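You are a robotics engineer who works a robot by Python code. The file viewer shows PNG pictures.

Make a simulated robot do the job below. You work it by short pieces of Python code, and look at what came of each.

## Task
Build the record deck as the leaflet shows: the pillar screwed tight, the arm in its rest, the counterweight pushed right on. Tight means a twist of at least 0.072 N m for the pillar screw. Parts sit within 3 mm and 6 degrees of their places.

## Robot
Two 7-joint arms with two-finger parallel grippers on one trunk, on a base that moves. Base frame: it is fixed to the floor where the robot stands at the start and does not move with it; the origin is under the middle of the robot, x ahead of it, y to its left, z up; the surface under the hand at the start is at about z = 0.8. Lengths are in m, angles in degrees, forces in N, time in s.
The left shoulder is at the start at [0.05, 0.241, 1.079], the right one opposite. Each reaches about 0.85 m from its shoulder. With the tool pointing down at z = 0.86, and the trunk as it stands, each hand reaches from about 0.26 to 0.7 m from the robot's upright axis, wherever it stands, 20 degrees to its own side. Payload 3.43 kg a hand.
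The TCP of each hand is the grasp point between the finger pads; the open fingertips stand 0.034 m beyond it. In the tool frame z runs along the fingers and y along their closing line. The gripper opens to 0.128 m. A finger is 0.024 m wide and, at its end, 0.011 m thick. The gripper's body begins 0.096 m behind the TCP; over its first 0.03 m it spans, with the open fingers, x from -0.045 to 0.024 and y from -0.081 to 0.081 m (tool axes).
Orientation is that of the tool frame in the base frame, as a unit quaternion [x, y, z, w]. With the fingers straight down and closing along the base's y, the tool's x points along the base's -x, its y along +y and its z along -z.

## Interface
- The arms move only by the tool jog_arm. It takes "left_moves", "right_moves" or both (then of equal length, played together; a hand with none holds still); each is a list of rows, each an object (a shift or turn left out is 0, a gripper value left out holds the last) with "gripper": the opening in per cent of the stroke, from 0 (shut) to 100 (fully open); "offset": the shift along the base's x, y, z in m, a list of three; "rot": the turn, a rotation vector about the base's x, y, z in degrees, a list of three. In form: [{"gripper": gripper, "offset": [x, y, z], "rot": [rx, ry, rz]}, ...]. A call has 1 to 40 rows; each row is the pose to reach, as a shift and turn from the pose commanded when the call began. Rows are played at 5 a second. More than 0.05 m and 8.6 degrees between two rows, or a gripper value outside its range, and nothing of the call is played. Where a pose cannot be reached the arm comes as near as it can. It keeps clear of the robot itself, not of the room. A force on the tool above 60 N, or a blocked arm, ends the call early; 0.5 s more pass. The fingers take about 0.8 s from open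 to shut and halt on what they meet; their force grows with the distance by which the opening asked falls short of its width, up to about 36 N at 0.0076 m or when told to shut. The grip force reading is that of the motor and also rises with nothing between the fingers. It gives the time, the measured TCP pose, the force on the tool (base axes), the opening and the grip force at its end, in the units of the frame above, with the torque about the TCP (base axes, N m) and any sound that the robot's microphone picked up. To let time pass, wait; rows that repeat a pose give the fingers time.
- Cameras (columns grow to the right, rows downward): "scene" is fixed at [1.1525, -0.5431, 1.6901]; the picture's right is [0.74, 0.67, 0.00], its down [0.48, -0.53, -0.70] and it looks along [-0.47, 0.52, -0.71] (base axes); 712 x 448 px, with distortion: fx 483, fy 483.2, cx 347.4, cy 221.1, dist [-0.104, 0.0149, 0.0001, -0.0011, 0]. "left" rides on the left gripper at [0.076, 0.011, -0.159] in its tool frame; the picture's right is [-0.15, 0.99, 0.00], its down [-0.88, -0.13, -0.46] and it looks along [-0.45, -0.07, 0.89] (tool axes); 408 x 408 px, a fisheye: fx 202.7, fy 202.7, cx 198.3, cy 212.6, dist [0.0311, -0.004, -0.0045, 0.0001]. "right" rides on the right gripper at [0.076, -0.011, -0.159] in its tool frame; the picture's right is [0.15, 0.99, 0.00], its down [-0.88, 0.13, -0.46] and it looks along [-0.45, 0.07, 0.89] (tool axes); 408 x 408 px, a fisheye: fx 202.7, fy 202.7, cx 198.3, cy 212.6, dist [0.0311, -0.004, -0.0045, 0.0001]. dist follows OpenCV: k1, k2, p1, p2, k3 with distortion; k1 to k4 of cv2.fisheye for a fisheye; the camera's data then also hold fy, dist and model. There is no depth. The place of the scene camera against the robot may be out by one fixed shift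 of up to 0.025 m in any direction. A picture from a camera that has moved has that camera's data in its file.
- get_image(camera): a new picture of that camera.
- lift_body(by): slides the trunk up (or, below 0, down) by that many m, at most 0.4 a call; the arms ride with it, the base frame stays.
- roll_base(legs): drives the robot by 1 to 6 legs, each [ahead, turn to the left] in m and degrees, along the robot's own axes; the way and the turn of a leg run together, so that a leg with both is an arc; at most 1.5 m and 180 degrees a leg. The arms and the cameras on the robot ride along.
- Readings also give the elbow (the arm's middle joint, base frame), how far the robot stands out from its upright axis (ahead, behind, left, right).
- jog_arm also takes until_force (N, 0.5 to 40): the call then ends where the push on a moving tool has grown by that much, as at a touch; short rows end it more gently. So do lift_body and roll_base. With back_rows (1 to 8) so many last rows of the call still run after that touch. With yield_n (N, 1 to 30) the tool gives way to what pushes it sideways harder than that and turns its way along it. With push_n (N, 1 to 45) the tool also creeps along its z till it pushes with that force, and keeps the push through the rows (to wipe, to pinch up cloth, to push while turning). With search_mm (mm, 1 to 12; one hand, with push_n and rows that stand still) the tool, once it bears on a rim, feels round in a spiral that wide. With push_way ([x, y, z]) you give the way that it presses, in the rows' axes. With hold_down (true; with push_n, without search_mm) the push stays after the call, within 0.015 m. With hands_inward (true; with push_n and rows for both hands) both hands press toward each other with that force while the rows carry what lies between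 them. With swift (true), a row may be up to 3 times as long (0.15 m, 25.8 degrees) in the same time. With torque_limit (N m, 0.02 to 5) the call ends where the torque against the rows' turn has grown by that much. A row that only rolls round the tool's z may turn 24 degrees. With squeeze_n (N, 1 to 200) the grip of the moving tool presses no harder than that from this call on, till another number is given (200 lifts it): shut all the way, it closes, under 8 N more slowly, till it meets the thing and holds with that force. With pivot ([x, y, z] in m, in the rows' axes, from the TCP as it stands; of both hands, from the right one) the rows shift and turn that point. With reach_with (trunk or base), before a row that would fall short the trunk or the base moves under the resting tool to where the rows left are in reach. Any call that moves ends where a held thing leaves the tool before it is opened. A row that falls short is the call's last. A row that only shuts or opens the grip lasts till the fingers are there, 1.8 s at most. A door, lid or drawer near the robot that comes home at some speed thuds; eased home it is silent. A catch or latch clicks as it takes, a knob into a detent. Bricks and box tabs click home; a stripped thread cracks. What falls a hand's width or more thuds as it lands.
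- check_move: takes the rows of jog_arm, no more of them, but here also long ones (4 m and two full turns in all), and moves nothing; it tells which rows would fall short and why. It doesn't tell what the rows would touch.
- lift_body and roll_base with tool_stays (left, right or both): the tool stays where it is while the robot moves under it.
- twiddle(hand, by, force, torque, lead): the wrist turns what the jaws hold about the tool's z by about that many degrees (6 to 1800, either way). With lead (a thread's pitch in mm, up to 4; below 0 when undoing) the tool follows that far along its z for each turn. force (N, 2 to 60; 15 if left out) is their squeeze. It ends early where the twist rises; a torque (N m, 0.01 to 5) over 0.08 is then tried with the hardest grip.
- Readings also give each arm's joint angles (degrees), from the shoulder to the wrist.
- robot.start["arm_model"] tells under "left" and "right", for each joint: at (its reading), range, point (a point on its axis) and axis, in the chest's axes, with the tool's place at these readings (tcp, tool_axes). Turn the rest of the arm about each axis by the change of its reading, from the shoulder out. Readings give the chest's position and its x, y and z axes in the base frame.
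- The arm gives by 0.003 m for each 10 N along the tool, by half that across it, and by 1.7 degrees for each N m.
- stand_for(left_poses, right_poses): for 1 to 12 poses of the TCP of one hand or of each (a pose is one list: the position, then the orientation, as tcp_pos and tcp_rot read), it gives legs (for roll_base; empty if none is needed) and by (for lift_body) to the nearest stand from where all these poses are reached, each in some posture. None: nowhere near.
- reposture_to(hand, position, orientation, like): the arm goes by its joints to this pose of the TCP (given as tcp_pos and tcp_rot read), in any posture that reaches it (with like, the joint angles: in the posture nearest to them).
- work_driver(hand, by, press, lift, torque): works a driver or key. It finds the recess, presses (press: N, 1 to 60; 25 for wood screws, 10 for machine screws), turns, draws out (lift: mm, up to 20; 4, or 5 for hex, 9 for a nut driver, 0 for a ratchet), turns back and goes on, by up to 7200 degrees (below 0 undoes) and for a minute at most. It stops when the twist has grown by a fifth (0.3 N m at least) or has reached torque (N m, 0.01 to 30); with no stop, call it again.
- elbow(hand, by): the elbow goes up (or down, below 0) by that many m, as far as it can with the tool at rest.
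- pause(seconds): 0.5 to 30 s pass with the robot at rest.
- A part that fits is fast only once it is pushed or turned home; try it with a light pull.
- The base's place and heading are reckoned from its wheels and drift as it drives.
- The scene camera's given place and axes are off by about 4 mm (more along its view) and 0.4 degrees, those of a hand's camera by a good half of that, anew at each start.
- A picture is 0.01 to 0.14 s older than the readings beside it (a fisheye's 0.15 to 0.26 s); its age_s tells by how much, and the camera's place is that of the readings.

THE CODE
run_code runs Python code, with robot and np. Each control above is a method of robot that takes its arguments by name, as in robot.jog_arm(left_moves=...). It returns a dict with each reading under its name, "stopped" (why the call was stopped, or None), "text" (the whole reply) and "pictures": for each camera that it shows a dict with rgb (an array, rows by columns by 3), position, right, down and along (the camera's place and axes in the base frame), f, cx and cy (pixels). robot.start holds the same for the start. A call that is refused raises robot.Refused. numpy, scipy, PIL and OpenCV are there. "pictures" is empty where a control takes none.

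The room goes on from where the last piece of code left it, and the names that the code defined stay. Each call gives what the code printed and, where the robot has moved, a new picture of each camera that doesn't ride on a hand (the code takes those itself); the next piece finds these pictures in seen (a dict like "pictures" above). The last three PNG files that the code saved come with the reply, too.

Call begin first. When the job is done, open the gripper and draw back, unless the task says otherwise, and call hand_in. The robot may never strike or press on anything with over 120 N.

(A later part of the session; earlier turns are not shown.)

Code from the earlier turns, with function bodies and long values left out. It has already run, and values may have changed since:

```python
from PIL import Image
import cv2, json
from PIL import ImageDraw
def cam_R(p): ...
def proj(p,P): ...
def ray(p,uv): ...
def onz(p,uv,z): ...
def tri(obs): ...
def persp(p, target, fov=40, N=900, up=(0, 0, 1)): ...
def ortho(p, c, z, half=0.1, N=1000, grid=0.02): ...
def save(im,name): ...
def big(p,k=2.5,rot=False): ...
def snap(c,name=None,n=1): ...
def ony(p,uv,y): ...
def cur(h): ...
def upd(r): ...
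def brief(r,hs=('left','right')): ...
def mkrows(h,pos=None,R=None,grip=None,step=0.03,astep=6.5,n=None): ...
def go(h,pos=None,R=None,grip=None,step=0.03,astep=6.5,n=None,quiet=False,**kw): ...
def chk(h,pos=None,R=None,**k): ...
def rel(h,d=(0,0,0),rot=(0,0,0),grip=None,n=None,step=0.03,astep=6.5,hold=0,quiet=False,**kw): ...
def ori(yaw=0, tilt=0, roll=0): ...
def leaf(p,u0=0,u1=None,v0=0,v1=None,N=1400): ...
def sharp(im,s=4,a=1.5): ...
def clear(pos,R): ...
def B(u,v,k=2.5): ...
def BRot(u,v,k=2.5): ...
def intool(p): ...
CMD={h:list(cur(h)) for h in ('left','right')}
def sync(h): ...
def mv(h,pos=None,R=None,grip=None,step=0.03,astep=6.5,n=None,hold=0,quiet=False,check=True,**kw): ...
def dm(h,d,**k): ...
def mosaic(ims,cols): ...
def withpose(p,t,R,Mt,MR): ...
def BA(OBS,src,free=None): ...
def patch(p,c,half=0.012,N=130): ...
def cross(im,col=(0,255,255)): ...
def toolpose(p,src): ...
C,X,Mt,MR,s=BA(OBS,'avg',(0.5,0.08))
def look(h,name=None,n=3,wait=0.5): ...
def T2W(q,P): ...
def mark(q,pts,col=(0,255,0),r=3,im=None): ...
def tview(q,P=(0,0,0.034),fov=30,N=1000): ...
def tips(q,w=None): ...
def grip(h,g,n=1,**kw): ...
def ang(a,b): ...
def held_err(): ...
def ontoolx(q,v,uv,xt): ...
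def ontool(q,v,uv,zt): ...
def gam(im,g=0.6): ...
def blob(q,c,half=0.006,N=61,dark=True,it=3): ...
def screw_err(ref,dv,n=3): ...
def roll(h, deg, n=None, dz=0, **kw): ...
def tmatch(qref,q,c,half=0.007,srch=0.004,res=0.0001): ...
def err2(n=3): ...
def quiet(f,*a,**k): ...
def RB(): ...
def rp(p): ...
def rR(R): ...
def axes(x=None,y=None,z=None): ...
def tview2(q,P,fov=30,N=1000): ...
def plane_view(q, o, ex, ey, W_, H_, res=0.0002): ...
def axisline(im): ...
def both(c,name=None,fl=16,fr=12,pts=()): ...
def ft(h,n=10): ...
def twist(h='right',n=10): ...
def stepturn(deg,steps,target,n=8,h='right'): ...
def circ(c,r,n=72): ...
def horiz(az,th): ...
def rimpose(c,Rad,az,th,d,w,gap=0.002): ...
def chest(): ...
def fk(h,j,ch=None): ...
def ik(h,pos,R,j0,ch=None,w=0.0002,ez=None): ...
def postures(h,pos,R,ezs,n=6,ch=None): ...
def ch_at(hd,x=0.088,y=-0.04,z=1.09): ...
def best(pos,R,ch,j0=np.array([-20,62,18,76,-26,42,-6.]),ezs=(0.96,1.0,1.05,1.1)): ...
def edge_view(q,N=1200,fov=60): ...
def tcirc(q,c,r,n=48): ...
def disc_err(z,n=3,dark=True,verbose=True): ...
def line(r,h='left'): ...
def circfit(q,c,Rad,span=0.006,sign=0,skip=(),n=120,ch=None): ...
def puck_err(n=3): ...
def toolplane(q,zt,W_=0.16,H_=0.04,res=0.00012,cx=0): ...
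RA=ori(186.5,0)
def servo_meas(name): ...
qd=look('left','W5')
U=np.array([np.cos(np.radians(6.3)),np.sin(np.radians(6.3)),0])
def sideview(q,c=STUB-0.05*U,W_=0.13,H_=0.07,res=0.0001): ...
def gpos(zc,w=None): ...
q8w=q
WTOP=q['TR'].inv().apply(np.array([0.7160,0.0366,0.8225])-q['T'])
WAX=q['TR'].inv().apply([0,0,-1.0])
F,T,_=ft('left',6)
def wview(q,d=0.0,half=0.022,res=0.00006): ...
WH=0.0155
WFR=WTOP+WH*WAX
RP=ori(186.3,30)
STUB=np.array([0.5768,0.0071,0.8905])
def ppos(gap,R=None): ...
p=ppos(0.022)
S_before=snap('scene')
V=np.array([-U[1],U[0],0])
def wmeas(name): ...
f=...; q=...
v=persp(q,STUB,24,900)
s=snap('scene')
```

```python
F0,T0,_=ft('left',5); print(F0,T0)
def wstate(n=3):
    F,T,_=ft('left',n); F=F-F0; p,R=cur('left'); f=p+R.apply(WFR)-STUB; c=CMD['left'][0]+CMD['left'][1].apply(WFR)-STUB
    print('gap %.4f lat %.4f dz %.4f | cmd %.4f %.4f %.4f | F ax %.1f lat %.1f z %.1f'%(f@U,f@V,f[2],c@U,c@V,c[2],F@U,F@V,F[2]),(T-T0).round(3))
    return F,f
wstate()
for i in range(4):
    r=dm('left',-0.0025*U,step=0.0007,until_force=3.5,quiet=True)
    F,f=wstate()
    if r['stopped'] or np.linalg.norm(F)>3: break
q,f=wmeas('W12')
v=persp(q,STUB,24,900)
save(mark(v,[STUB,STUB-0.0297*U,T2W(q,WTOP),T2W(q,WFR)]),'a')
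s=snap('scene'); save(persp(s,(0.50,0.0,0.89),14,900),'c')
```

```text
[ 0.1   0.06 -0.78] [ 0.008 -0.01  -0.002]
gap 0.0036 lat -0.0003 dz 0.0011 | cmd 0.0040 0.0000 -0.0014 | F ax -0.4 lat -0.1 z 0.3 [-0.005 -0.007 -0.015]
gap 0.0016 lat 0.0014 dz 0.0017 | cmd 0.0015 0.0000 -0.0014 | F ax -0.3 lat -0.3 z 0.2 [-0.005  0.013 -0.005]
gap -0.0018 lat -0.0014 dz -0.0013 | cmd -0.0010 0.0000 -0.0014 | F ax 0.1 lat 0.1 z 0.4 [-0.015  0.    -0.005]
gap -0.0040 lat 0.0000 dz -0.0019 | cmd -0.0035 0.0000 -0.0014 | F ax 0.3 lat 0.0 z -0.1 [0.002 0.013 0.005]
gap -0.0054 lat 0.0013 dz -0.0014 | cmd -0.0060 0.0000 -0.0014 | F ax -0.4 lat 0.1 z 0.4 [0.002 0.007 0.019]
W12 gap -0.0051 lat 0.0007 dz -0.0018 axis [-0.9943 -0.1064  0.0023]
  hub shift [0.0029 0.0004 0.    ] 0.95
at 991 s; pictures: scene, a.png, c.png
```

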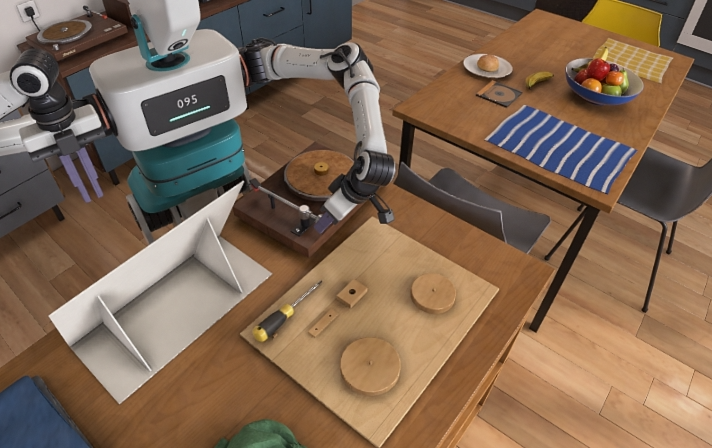

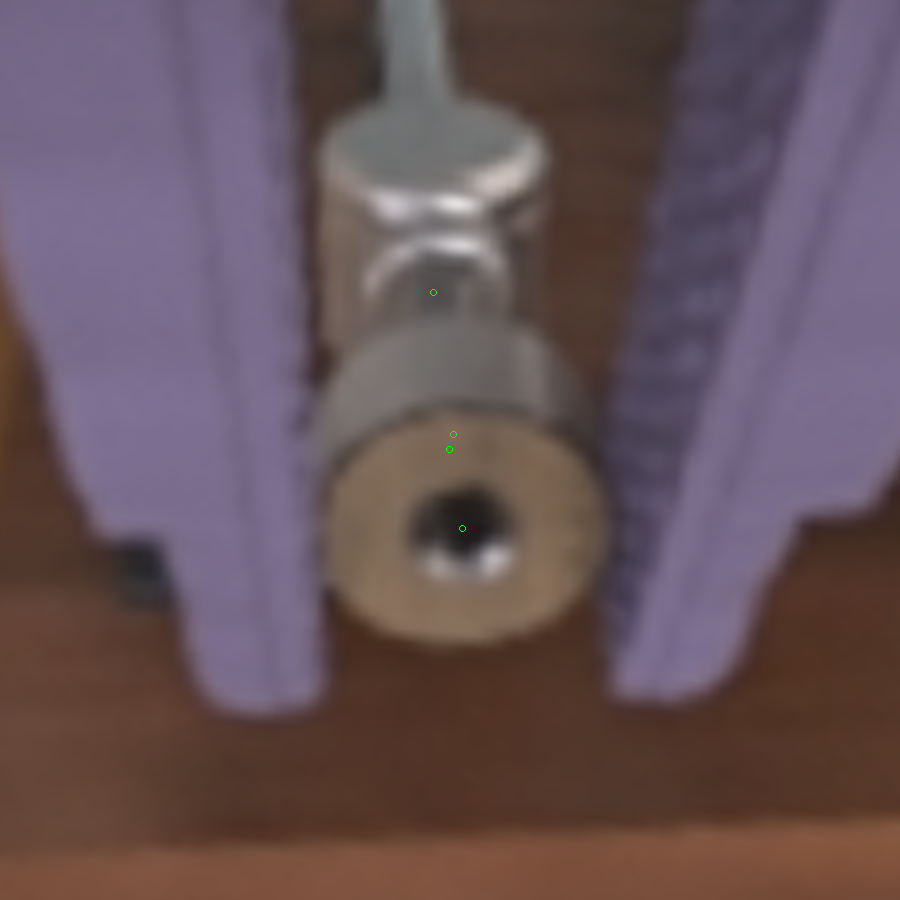

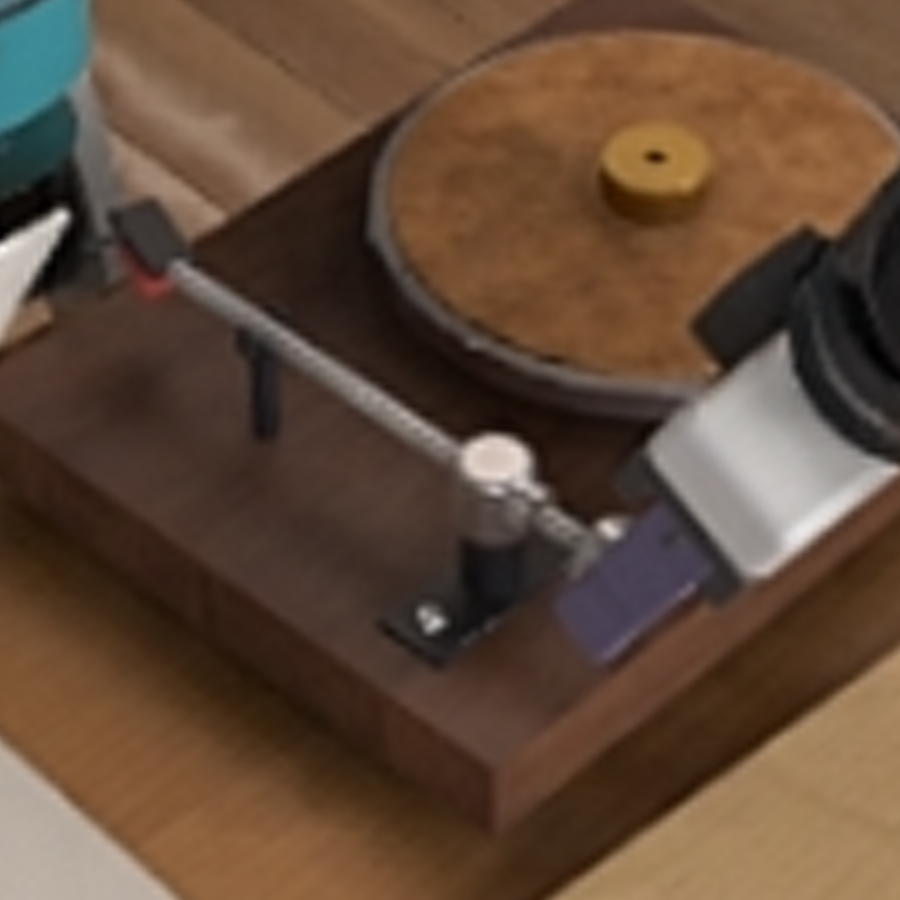

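```python
dm('left',(0,0,0.0005),n=1,quiet=True)
for i in range(4):
    r=dm('left',-0.004*U,step=0.001,until_force=3.5,quiet=True)
    F,f=wstate()
    if r['stopped'] or np.linalg.norm(F)>3: break
q,f=wmeas('W13')
v=persp(q,STUB,24,900)
save(mark(v,[STUB,STUB-0.0297*U,T2W(q,WTOP),T2W(q,WFR)]),'a')
s=snap('scene'); save(persp(s,(0.50,0.0,0.89),14,900),'c')
```

```text
gap -0.0113 lat -0.0008 dz -0.0003 | cmd -0.0100 0.0000 -0.0009 | F ax -0.1 lat -0.6 z 0.5 [-0.001  0.013 -0.031]
gap -0.0154 lat 0.0012 dz 0.0003 | cmd -0.0140 0.0000 -0.0009 | F ax 0.2 lat 0.2 z 0.6 [-0.015 -0.013  0.012]
gap -0.0198 lat 0.0004 dz 0.0009 | cmd -0.0180 0.0000 -0.0009 | F ax 0.1 lat -0.1 z 0.2 [-0.011  0.013  0.002]
gap -0.0240 lat 0.0007 dz 0.0005 | cmd -0.0220 0.0000 -0.0009 | F ax 0.2 lat -0.4 z -0.3 [-0.001 -0.02   0.002]
W13 gap -0.0236 lat 0.0003 dz -0.0001 axis [-0.9943 -0.1068  0.0015]
  hub shift [-0.0021  0.0004  0.    ] 0.85
at 1003 s; pictures: scene, a.png, c.png
```

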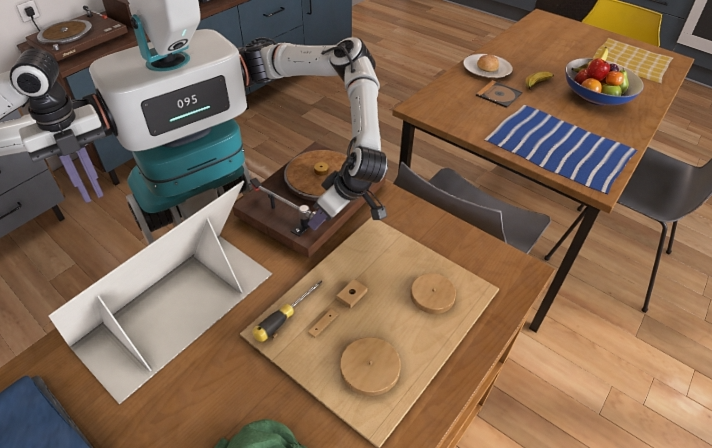

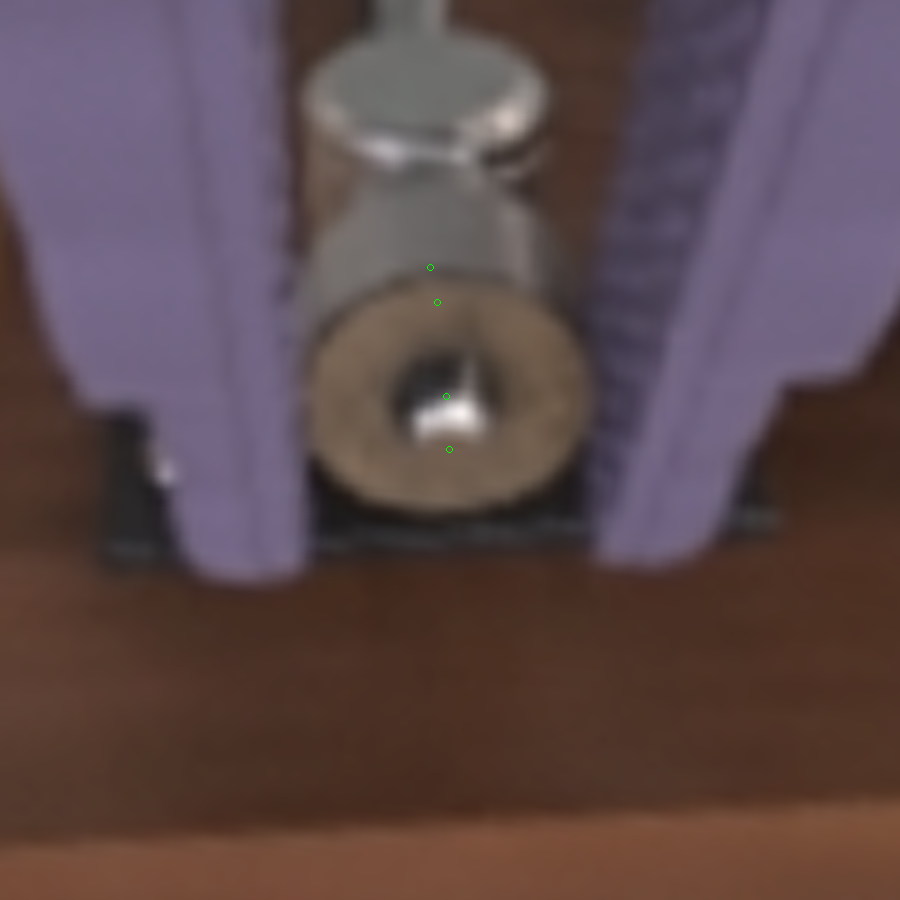

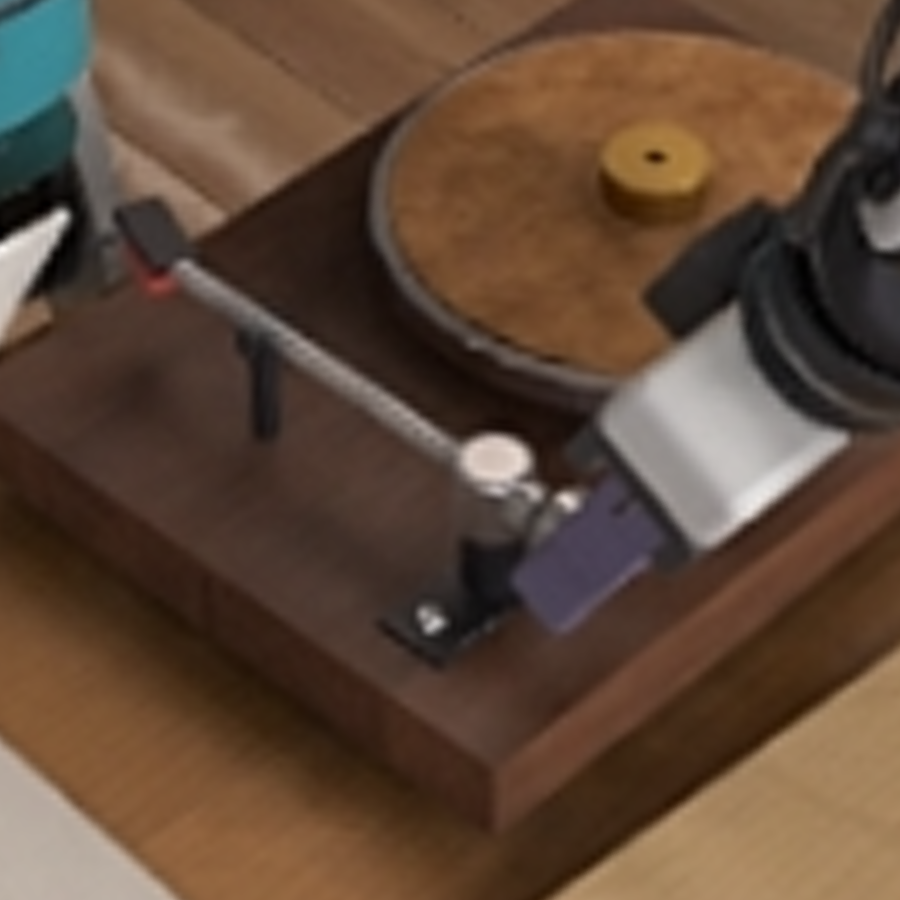

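```python
for i in range(6):
    r=dm('left',-0.002*U,step=0.0005,until_force=4,quiet=True)
    ex=[l for l in r['text'].split('\n') if any(w in l for w in('sound','heard','crack','click','thud'))]; print(ex)
    F,f=wstate()
    if r['stopped'] or np.linalg.norm(F)>3: break
q,f=wmeas('W14')
v=persp(q,STUB,24,900)
save(mark(v,[STUB,STUB-0.0297*U,T2W(q,WTOP),T2W(q,WFR)]),'a')
s=snap('scene'); save(persp(s,(0.50,0.0,0.89),14,900),'c')
```

```text
[]
gap -0.0254 lat -0.0002 dz 0.0000 | cmd -0.0240 0.0000 -0.0009 | F ax 0.1 lat 0.2 z -0.4 [-0.011 -0.007 -0.011]
[]
gap -0.0259 lat -0.0008 dz 0.0010 | cmd -0.0260 0.0000 -0.0009 | F ax -0.5 lat 0.9 z -0.1 [ 0.005 -0.007 -0.018]
[]
gap -0.0265 lat 0.0002 dz -0.0009 | cmd -0.0280 0.0000 -0.0009 | F ax 0.0 lat -0.2 z -0.4 [-0.011 -0.017 -0.001]
[]
gap -0.0307 lat 0.0016 dz -0.0001 | cmd -0.0300 0.0000 -0.0009 | F ax -0.1 lat -0.0 z -0.1 [-0.005 -0.013 -0.011]
[]
gap -0.0323 lat 0.0005 dz -0.0006 | cmd -0.0320 0.0000 -0.0009 | F ax 1.9 lat 0.1 z -0.5 [-0.018 -0.057 -0.005]
t=1017.5 stopped=stopped in row 4 (left hand): the force on the tool changed by as much as was asked; the commanded pose now lies on the row's line, as far along as the tool got
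 left pos [0.5735, 0.0075, 0.9089] rot [0.964, 0.053, -0.259, 0.014] F [1.0, 0.3, -1.4] T [-0.01, -0.05, -0.02] w 0.0269 gf 34.8
   j [110.2, 22.5, -123.7, 67.4, -38.0, 93.5, 51.9]
  | left joints allow a turn about the tool's z of: [240.0, -130.0]
  | stopped in row 4 (left hand): the force on the tool changed by as much as was asked; the commanded pose now lies on the row's line, as far along as the tool got
   err mm [0. 0. 0.] deg [0. 0. 0.] elbow [0.4812, 0.2259, 1.1835]
[]
gap -0.0322 lat 0.0003 dz -0.0010 | cmd -0.0322 0.0005 -0.0009 | F ax 2.2 lat 0.5 z 0.1 [ 0.015 -0.04  -0.031]
W14 gap -0.0323 lat 0.0000 dz -0.0009 axis [-0.9944 -0.1055 -0.0009]
  hub shift [-0.0023 -0.0003  0.    ] 0.75
at 1020 s; pictures: scene, a.png, c.png
```

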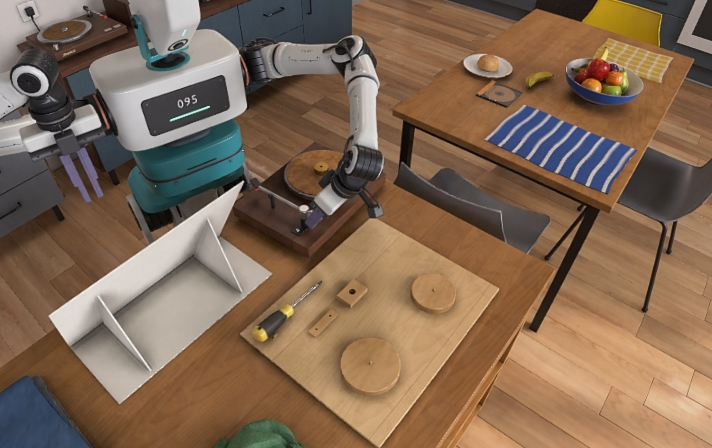

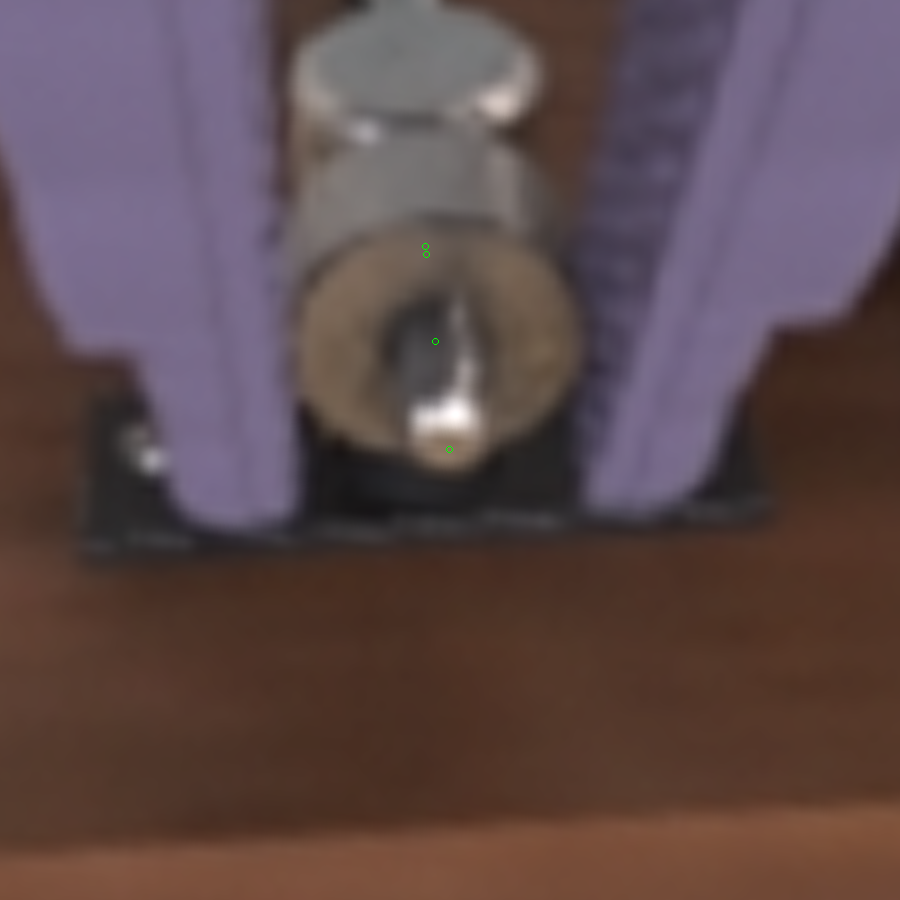

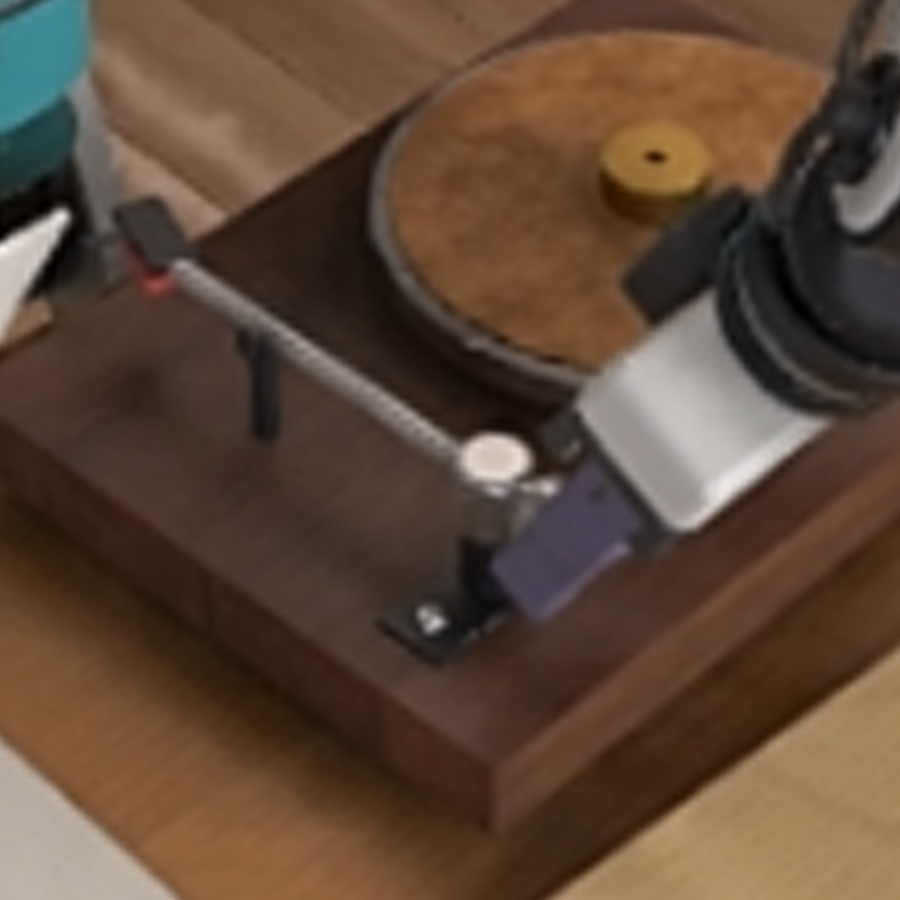

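```python
for i in range(4):
    r=dm('left',-0.0008*U,n=2,until_force=6,quiet=True)
    ex=[l for l in r['text'].split('\n') if any(w in l for w in('sound','heard','crack','click','thud'))]; print(ex)
    F,f=wstate()
    if F@U>5.5: break
q,f=wmeas('W15')
v=persp(q,STUB,24,900)
save(mark(v,[STUB,STUB-0.0297*U,T2W(q,WTOP),T2W(q,WFR)]),'a')
s=snap('scene'); 
def shift_scene(a,b,P,half=14):
    u,v_=proj(a,np.array(P)).round().astype(int)
    A=cv2.cvtColor(a['rgb'],cv2.COLOR_RGB2GRAY)[v_-half:v_+half,u-half:u+half].astype(np.float32); B=cv2.cvtColor(b['rgb'],cv2.COLOR_RGB2GRAY)[v_-half:v_+half,u-half:u+half].astype(np.float32)
    W=np.eye(2,3,dtype=np.float32); cc,W=cv2.findTransformECC(A,B,W,cv2.MOTION_TRANSLATION); return W[:,2].round(2),round(cc,3)
print(shift_scene(S_before,s,(0.585,-0.045,0.83)),shift_scene(S_before,s,(0.435,0.156,0.88),10))
save(persp(s,(0.50,0.0,0.89),14,900),'c')
```

```text
[]
gap -0.0322 lat 0.0003 dz -0.0006 | cmd -0.0330 0.0005 -0.0009 | F ax 4.1 lat -0.3 z -0.9 [-0.008 -0.103 -0.038]
[]
gap -0.0324 lat 0.0003 dz -0.0006 | cmd -0.0338 0.0005 -0.0009 | F ax 5.3 lat 0.9 z 0.5 [ 0.009 -0.107 -0.071]
[]
gap -0.0324 lat 0.0003 dz -0.0005 | cmd -0.0346 0.0005 -0.0009 | F ax 6.1 lat 0.7 z -0.2 [ 0.019 -0.103 -0.048]
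W15 gap -0.0318 lat 0.0008 dz -0.0006 axis [-0.9944 -0.106  -0.0038]
  hub shift [-0.0025  0.0006  0.    ] 0.75
(array([ 0.12, -0.01], dtype=float32), 0.956) (array([-0.1 , -0.05], dtype=float32), 0.8)
at 1026 s; pictures: scene, a.png, c.png
```

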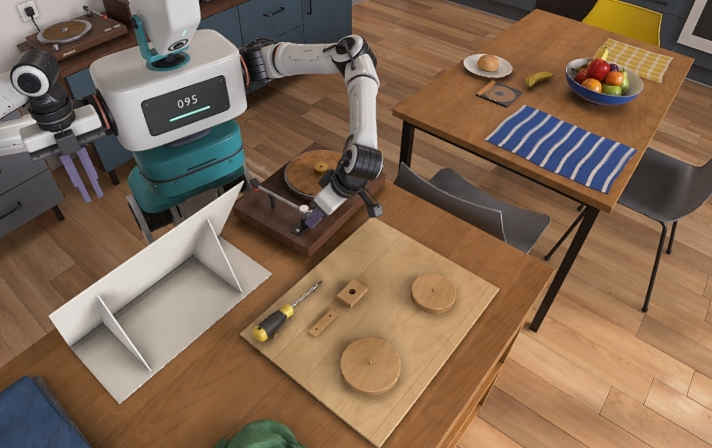

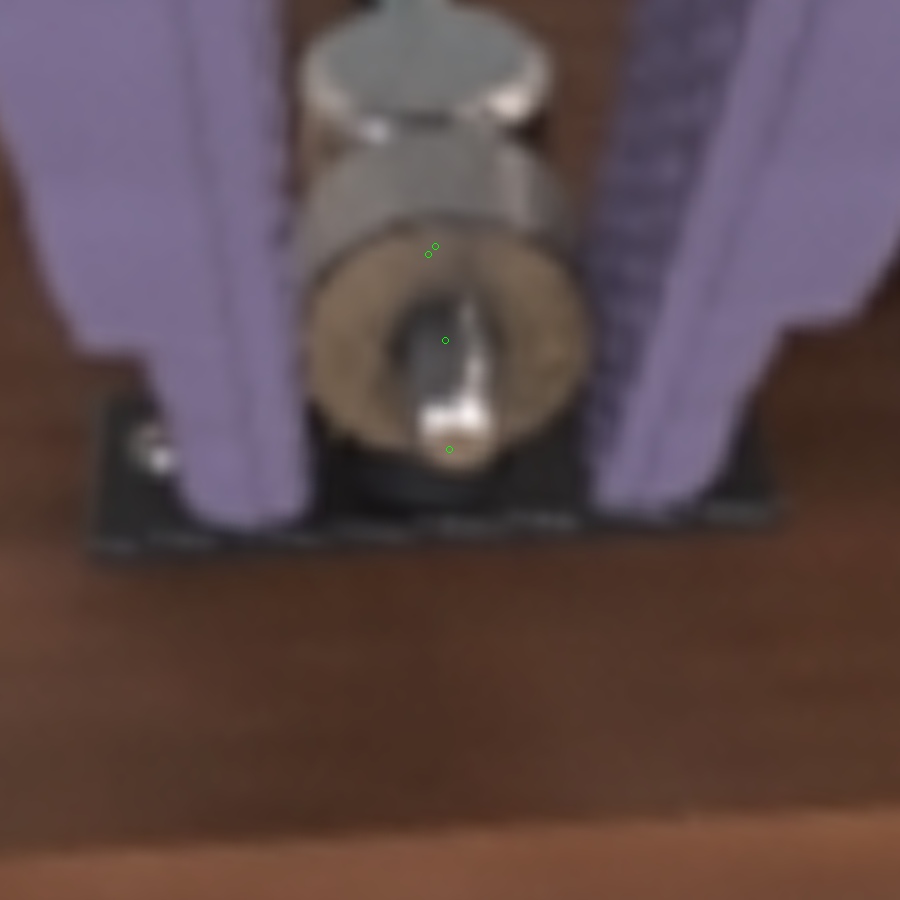

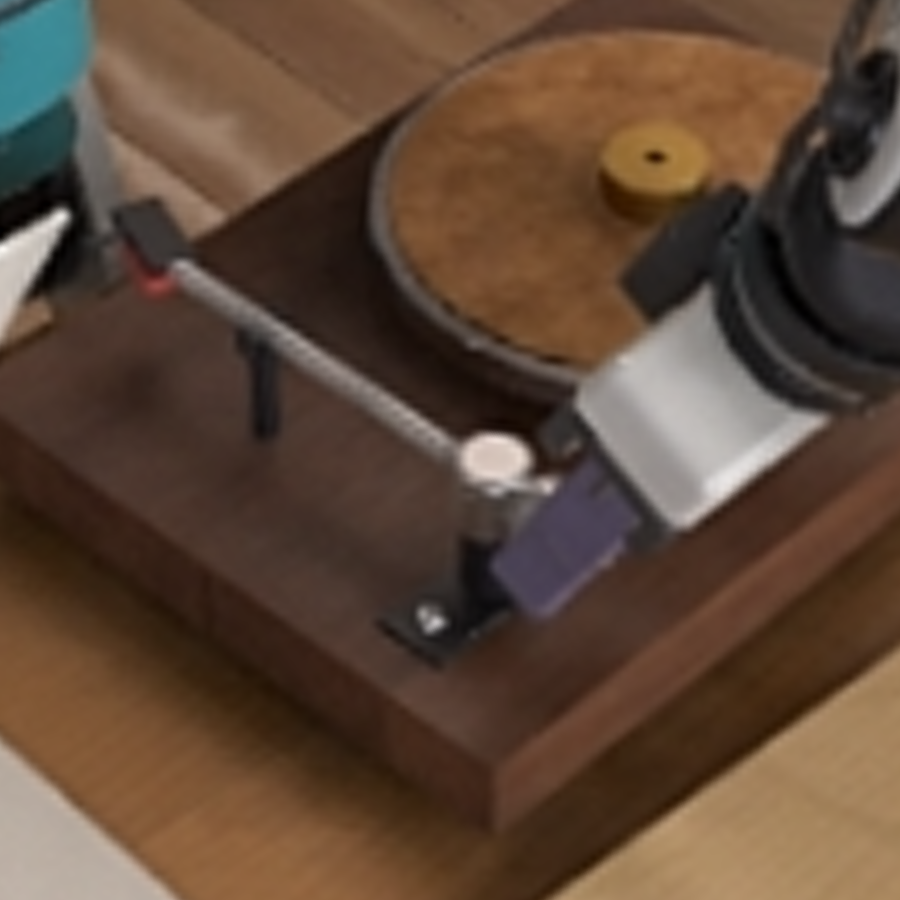

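```python
dm('left',0.0016*U,n=2,quiet=True); wstate()
grip('left',27,n=2)
grip('left',40,n=2)
z=RP.apply([0,0,1])
dm('left',-0.04*z,step=0.008,quiet=True)
qe=look('left','W16')
mv('left',[0.57,0.006,0.975],ori(186.5,10),step=0.02,quiet=True)
mv('left',[0.475,-0.014,0.965],RA,step=0.03,quiet=True)
qf=look('left','W17',n=5)
save(ortho(qf,(0.55,0.004),0.890,0.045,900,0.01),'a')
save(big(qf),'b')
s=snap('scene'); save(persp(s,(0.50,0.0,0.89),14,900),'c')
```

```text
gap -0.0323 lat 0.0003 dz -0.0006 | cmd -0.0330 0.0005 -0.0009 | F ax 5.3 lat 1.0 z 0.9 [ 0.045 -0.103 -0.058]
t=1029.7 stopped=None
 left pos [0.5733, 0.0071, 0.9092] rot [0.965, 0.051, -0.256, 0.013] F [-0.4, 1.4, 0.4] T [-0.01, -0.01, -0.01] w 0.035 gf 0.1
   j [110.4, 22.5, -123.7, 67.6, -38.2, 93.4, 52.0]
  | left joints allow a turn about the tool's z of: [240.0, -130.0]
t=1030.7 stopped=None
 left pos [0.5733, 0.0071, 0.9092] rot [0.965, 0.051, -0.256, 0.013] F [-0.1, -0.1, -0.7] T [0.0, 0.02, 0.03] w 0.0509 gf 0.1
   j [110.4, 22.5, -123.7, 67.6, -38.2, 93.4, 52.0]
  | left joints allow a turn about the tool's z of: [240.0, -130.0]
at 1036 s; pictures: scene, a.png, b.png, c.png
```

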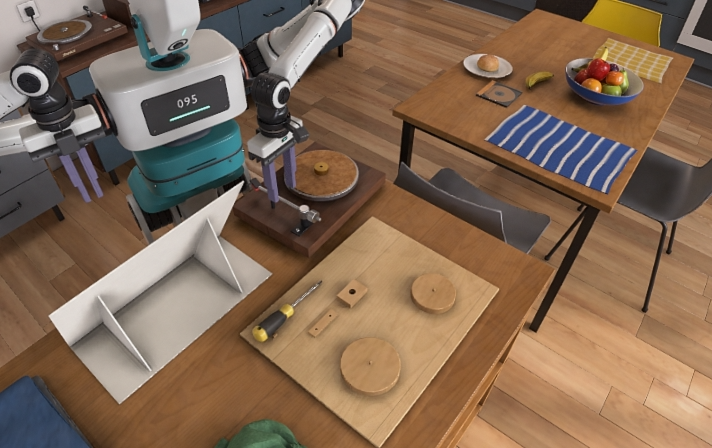

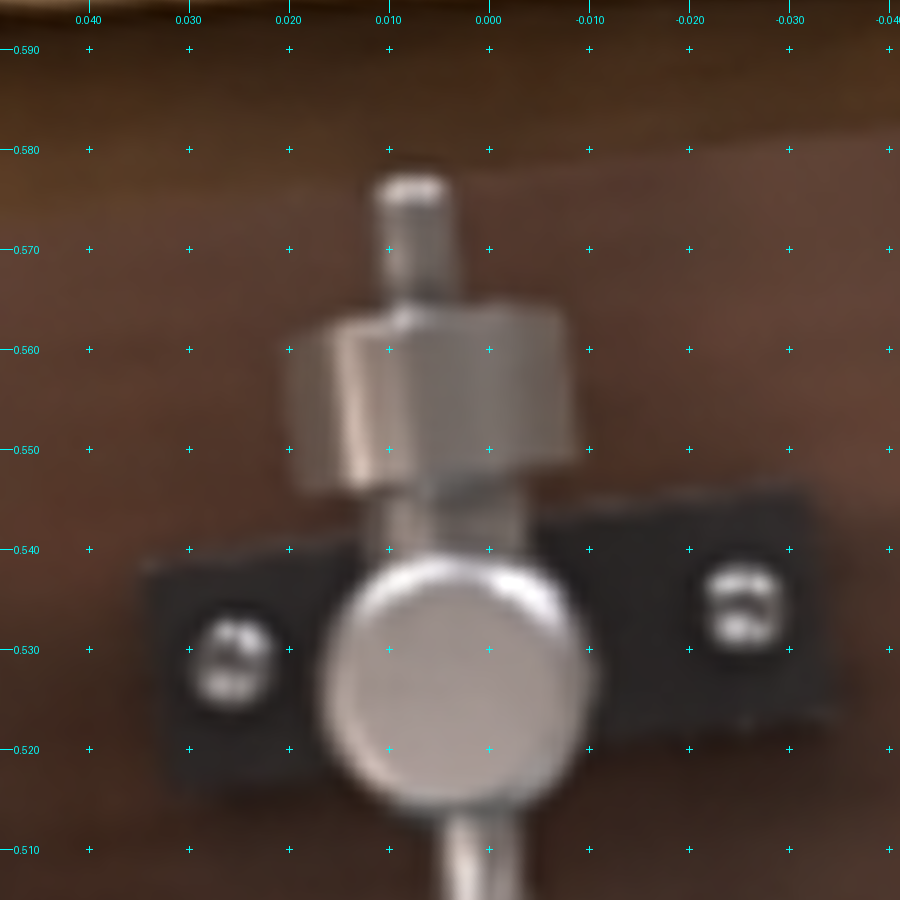

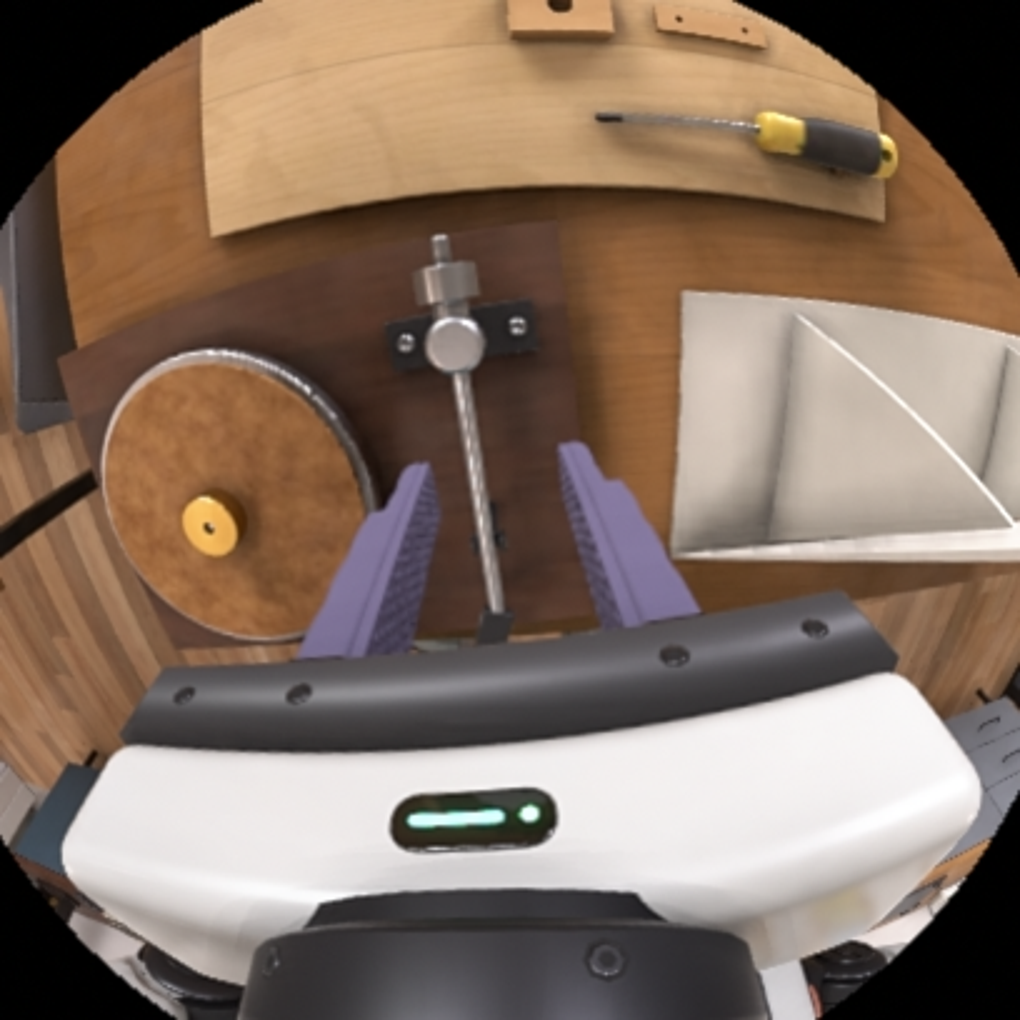

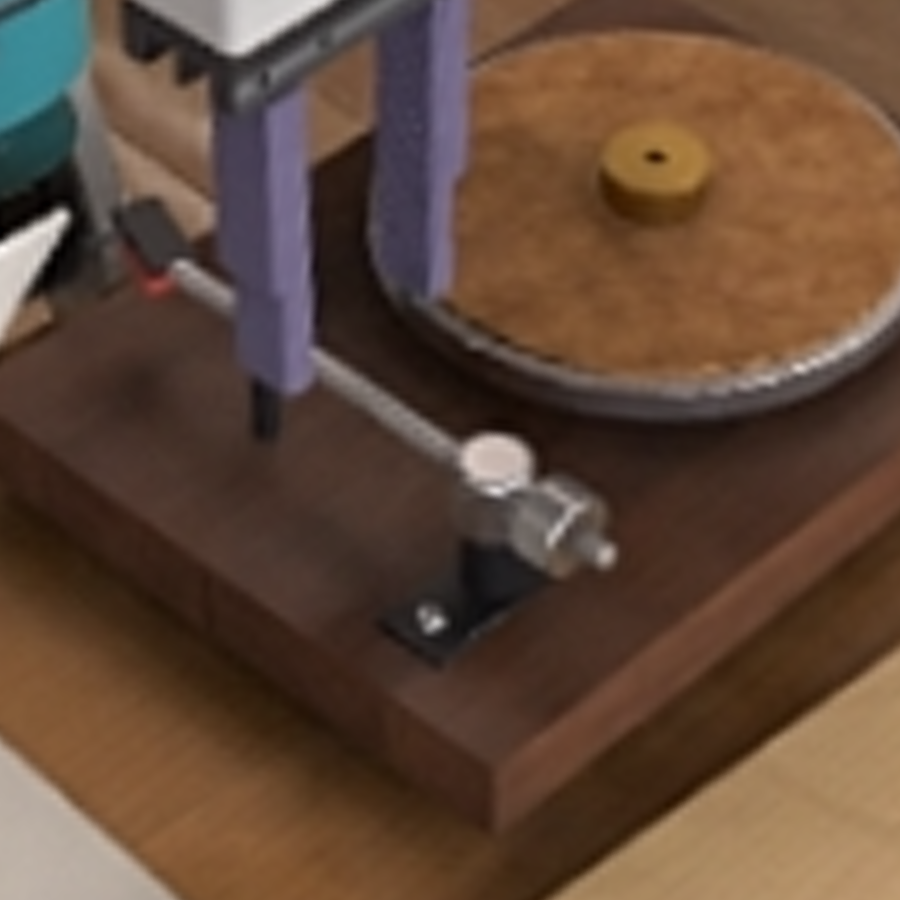

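```python
mv('left',[0.55,0.04,0.99],ori(170,0),step=0.03,quiet=True)
mv('left',[0.55,0.09,0.98],ori(120,-35),step=0.03,quiet=True)
mv('left',[0.525,0.085,0.945],ori(96.5,-60),step=0.03,quiet=True)
grip('left',80,n=2)
qg=look('left','W18',n=5)
save(mosaic([sideview(qd,STUB-0.11*U,0.24,0.08,0.00016),sideview(qg,STUB-0.11*U,0.24,0.08,0.00016)],1),'a')
# puck from the push-pose picture (low angle)
sp=np.array([0.435,0.156,0.877])
save(mosaic([persp(qe,sp,16,800)['rgb'],persp(C['W10'],(0.435,0.156,0.86),44,800)['rgb']],2),'b')
```

```text
t=1042.0 stopped=None
 left pos [0.5239, 0.0858, 0.9457] rot [0.646, -0.575, 0.374, 0.333] F [-0.4, 0.1, -0.1] T [-0.01, -0.02, 0.01] w 0.1028 gf 0.1
   j [120.9, 90.1, -126.7, 122.1, -41.9, 44.4, -63.4]
  | left joints allow a turn about the tool's z of: [110.0, -230.0]
at 1043 s; pictures: scene, a.png, b.png
```

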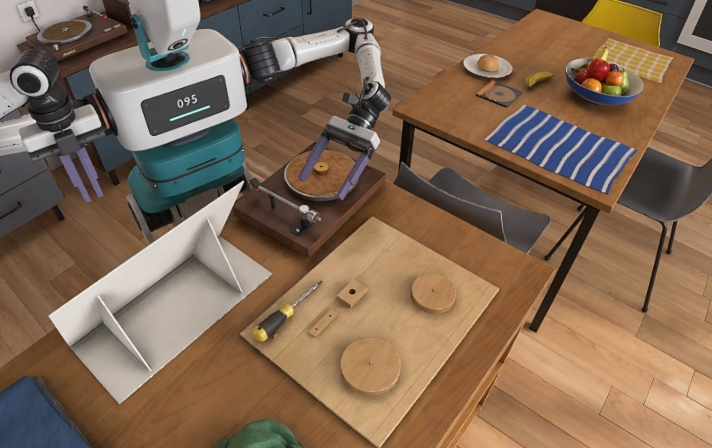

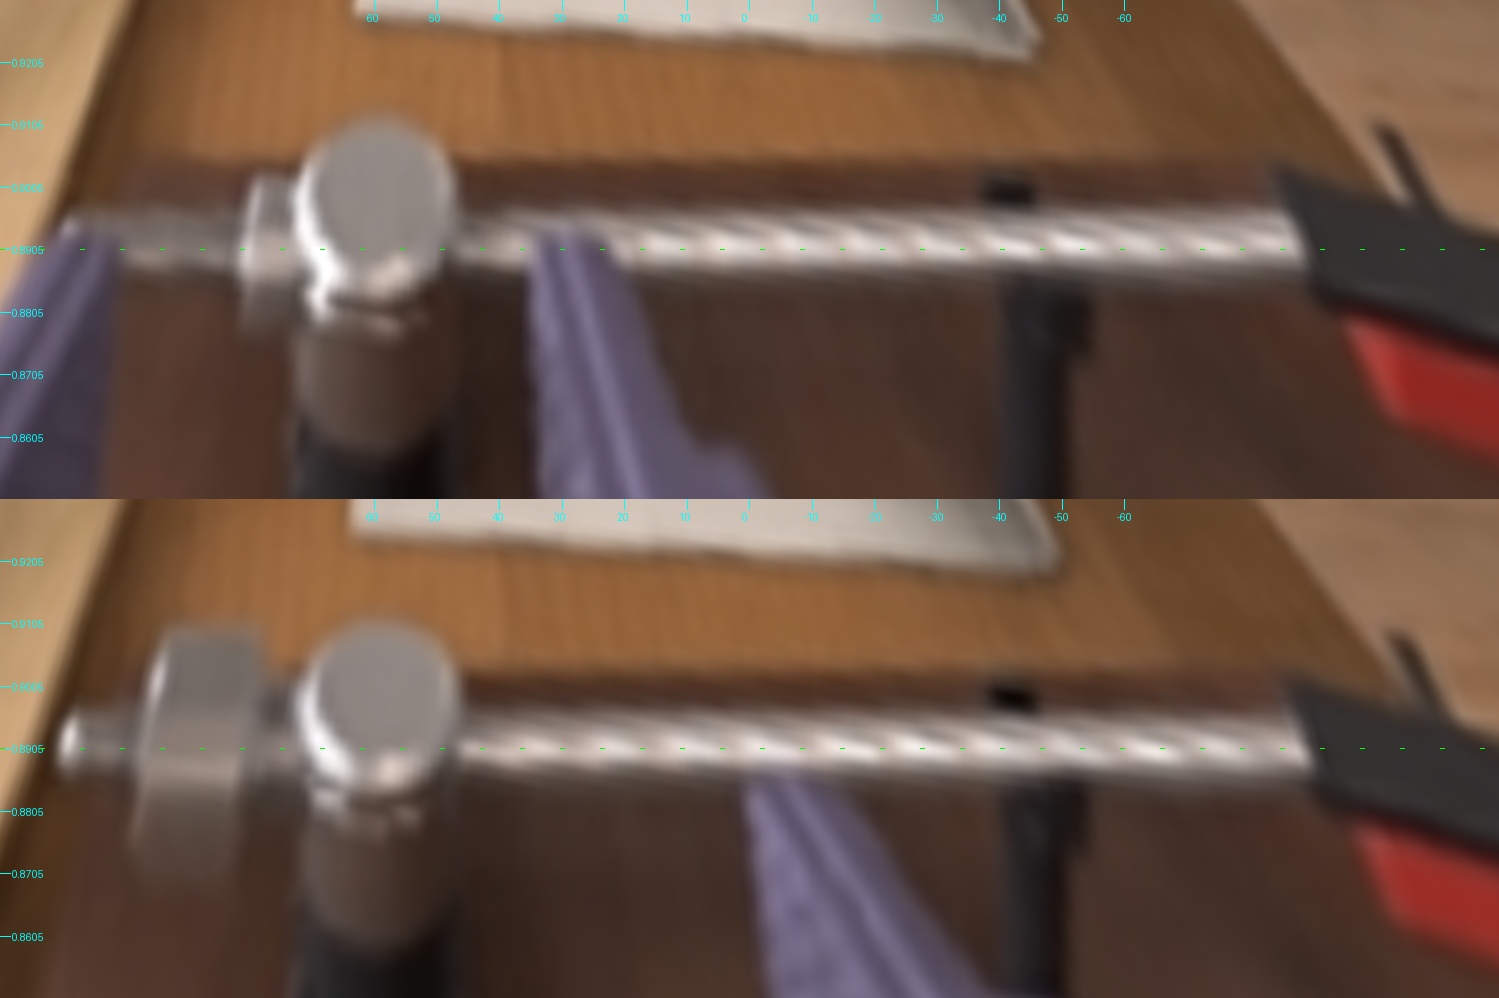

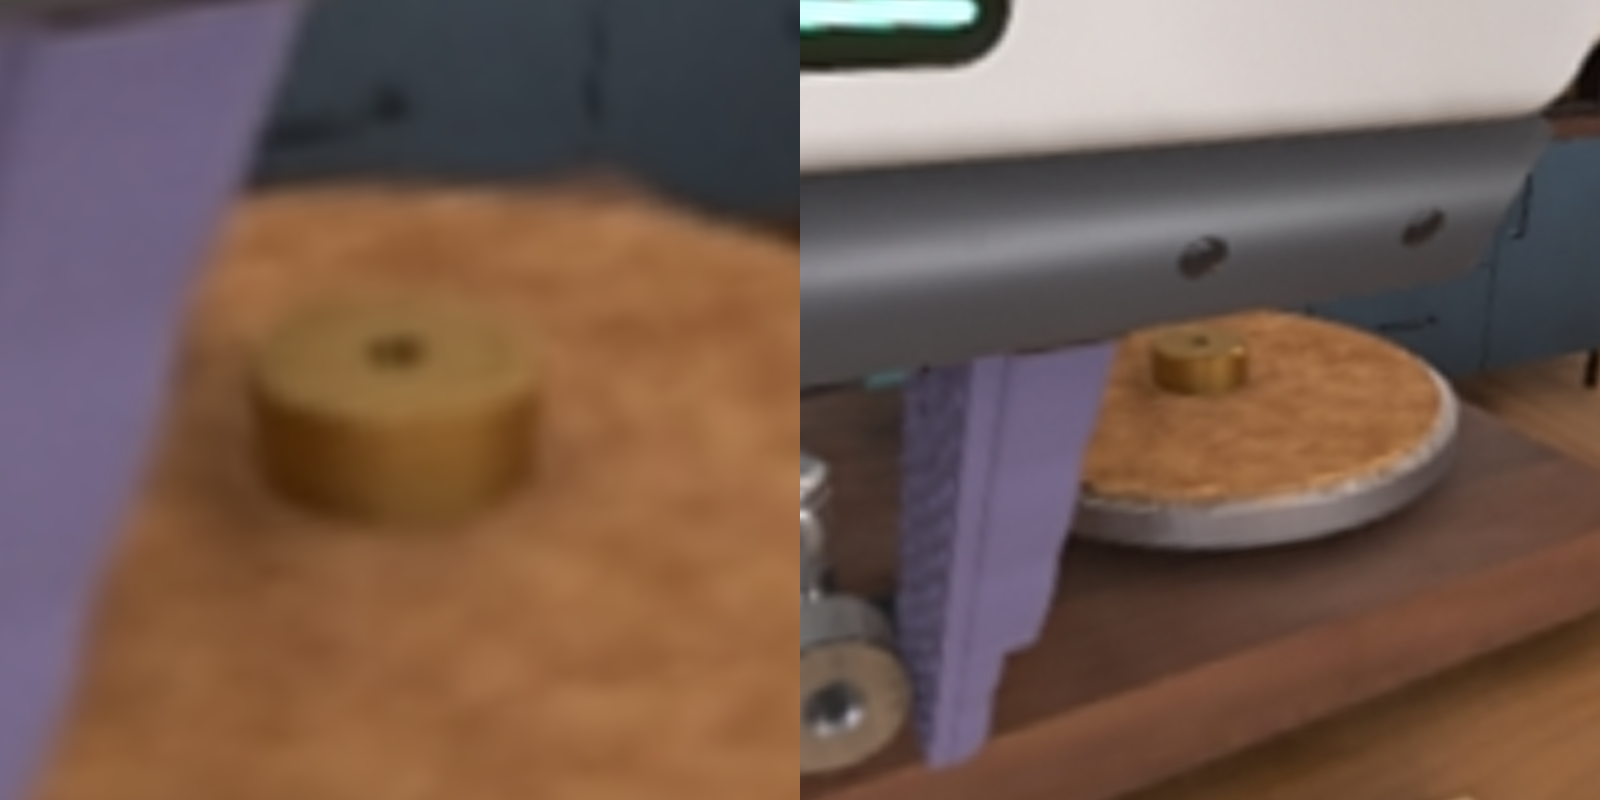

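```python
ve=persp(qe,sp,16,800); vf=persp(qf,(0.435,0.156,0.885),16,800)
def darkc(v,u0,v0,h=60):
    g=v['rgb'].astype(float).sum(2)[v0-h:v0+h,u0-h:u0+h]; w=np.clip(np.median(g)*0.85-g,0,None); yy,xx=np.mgrid[-h:h,-h:h]
    return (u0+(w*xx).sum()/w.sum(), v0+(w*yy).sum()/w.sum())
X,e=tri([(ve,(398,350)),(vf,darkc(vf,400,400,70))]); print(X,e)
def ring(c,r_,z): a=np.radians(np.arange(0,360,8)); return np.stack([c[0]+r_*np.cos(a),c[1]+r_*np.sin(a),np.full_like(a,z)],1)
im=mark(ve,np.r_[ring(X,0.018,X[2]),ring(X,0.018,0.868)],r=2)
cm,Rm,em=circfit(qf,[X[0],X[1],0.868],0.081,0.005,skip=[(-100,45)],ch=(-1,0,1)); print('mat',cm,Rm,em)
vw=persp(C['W10'],(0.435,0.156,0.86),44,800)
im2=mark(vw,np.r_[ring(cm,Rm,0.868),ring(X,0.018,0.868)[::3]],r=2)
save(mosaic([im,im2],2),'a')
mv('left',[0.53,0.13,1.02],ori(110,-45),step=0.03,quiet=True)
mv('left',[0.50,0.22,1.10],ori(130,-15),step=0.03,quiet=True)
mv('left',[0.45,0.30,1.12],ori(140,0),grip=100,step=0.03)
grip('right',100,n=2)
upd(robot.pause(seconds=5))
s=snap('scene'); save(persp(s,(0.48,0.07,0.87),22,1000),'c')
```

```text
[0.4346 0.1564 0.8843] [array([ 3.3, -2.6]), array([-2.7,  4.1])]
mat [0.4362 0.1536 0.868 ] 0.08244663166124307 0.002246830105748471
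Traceback (most recent call last):
  File "code143", line 14, in <module>
    mv('left',[0.45,0.30,1.12],ori(140,0),grip=100,step=0.03)
    ~~^^^^^^^^^^^^^^^^^^^^^^^^^^^^^^^^^^^^^^^^^^^^^^^^^^^^^^^
  File "code15", line 18, in mv
    if 'every row is in reach' not in t: raise Exception(t)
                                         ^^^^^^^^^^^^^^^^^^
Exception: left hand would fall short: row 3, 4 (row 3: joint 1, 6 at its end (1 is at the shoulder); short by 0.016 m and 3.0 degrees; another posture of the arm reaches the last pose; with reach_with the robot looks for a place from which the rows are in reach)
at 1046 s; pictures: scene, a.png
```

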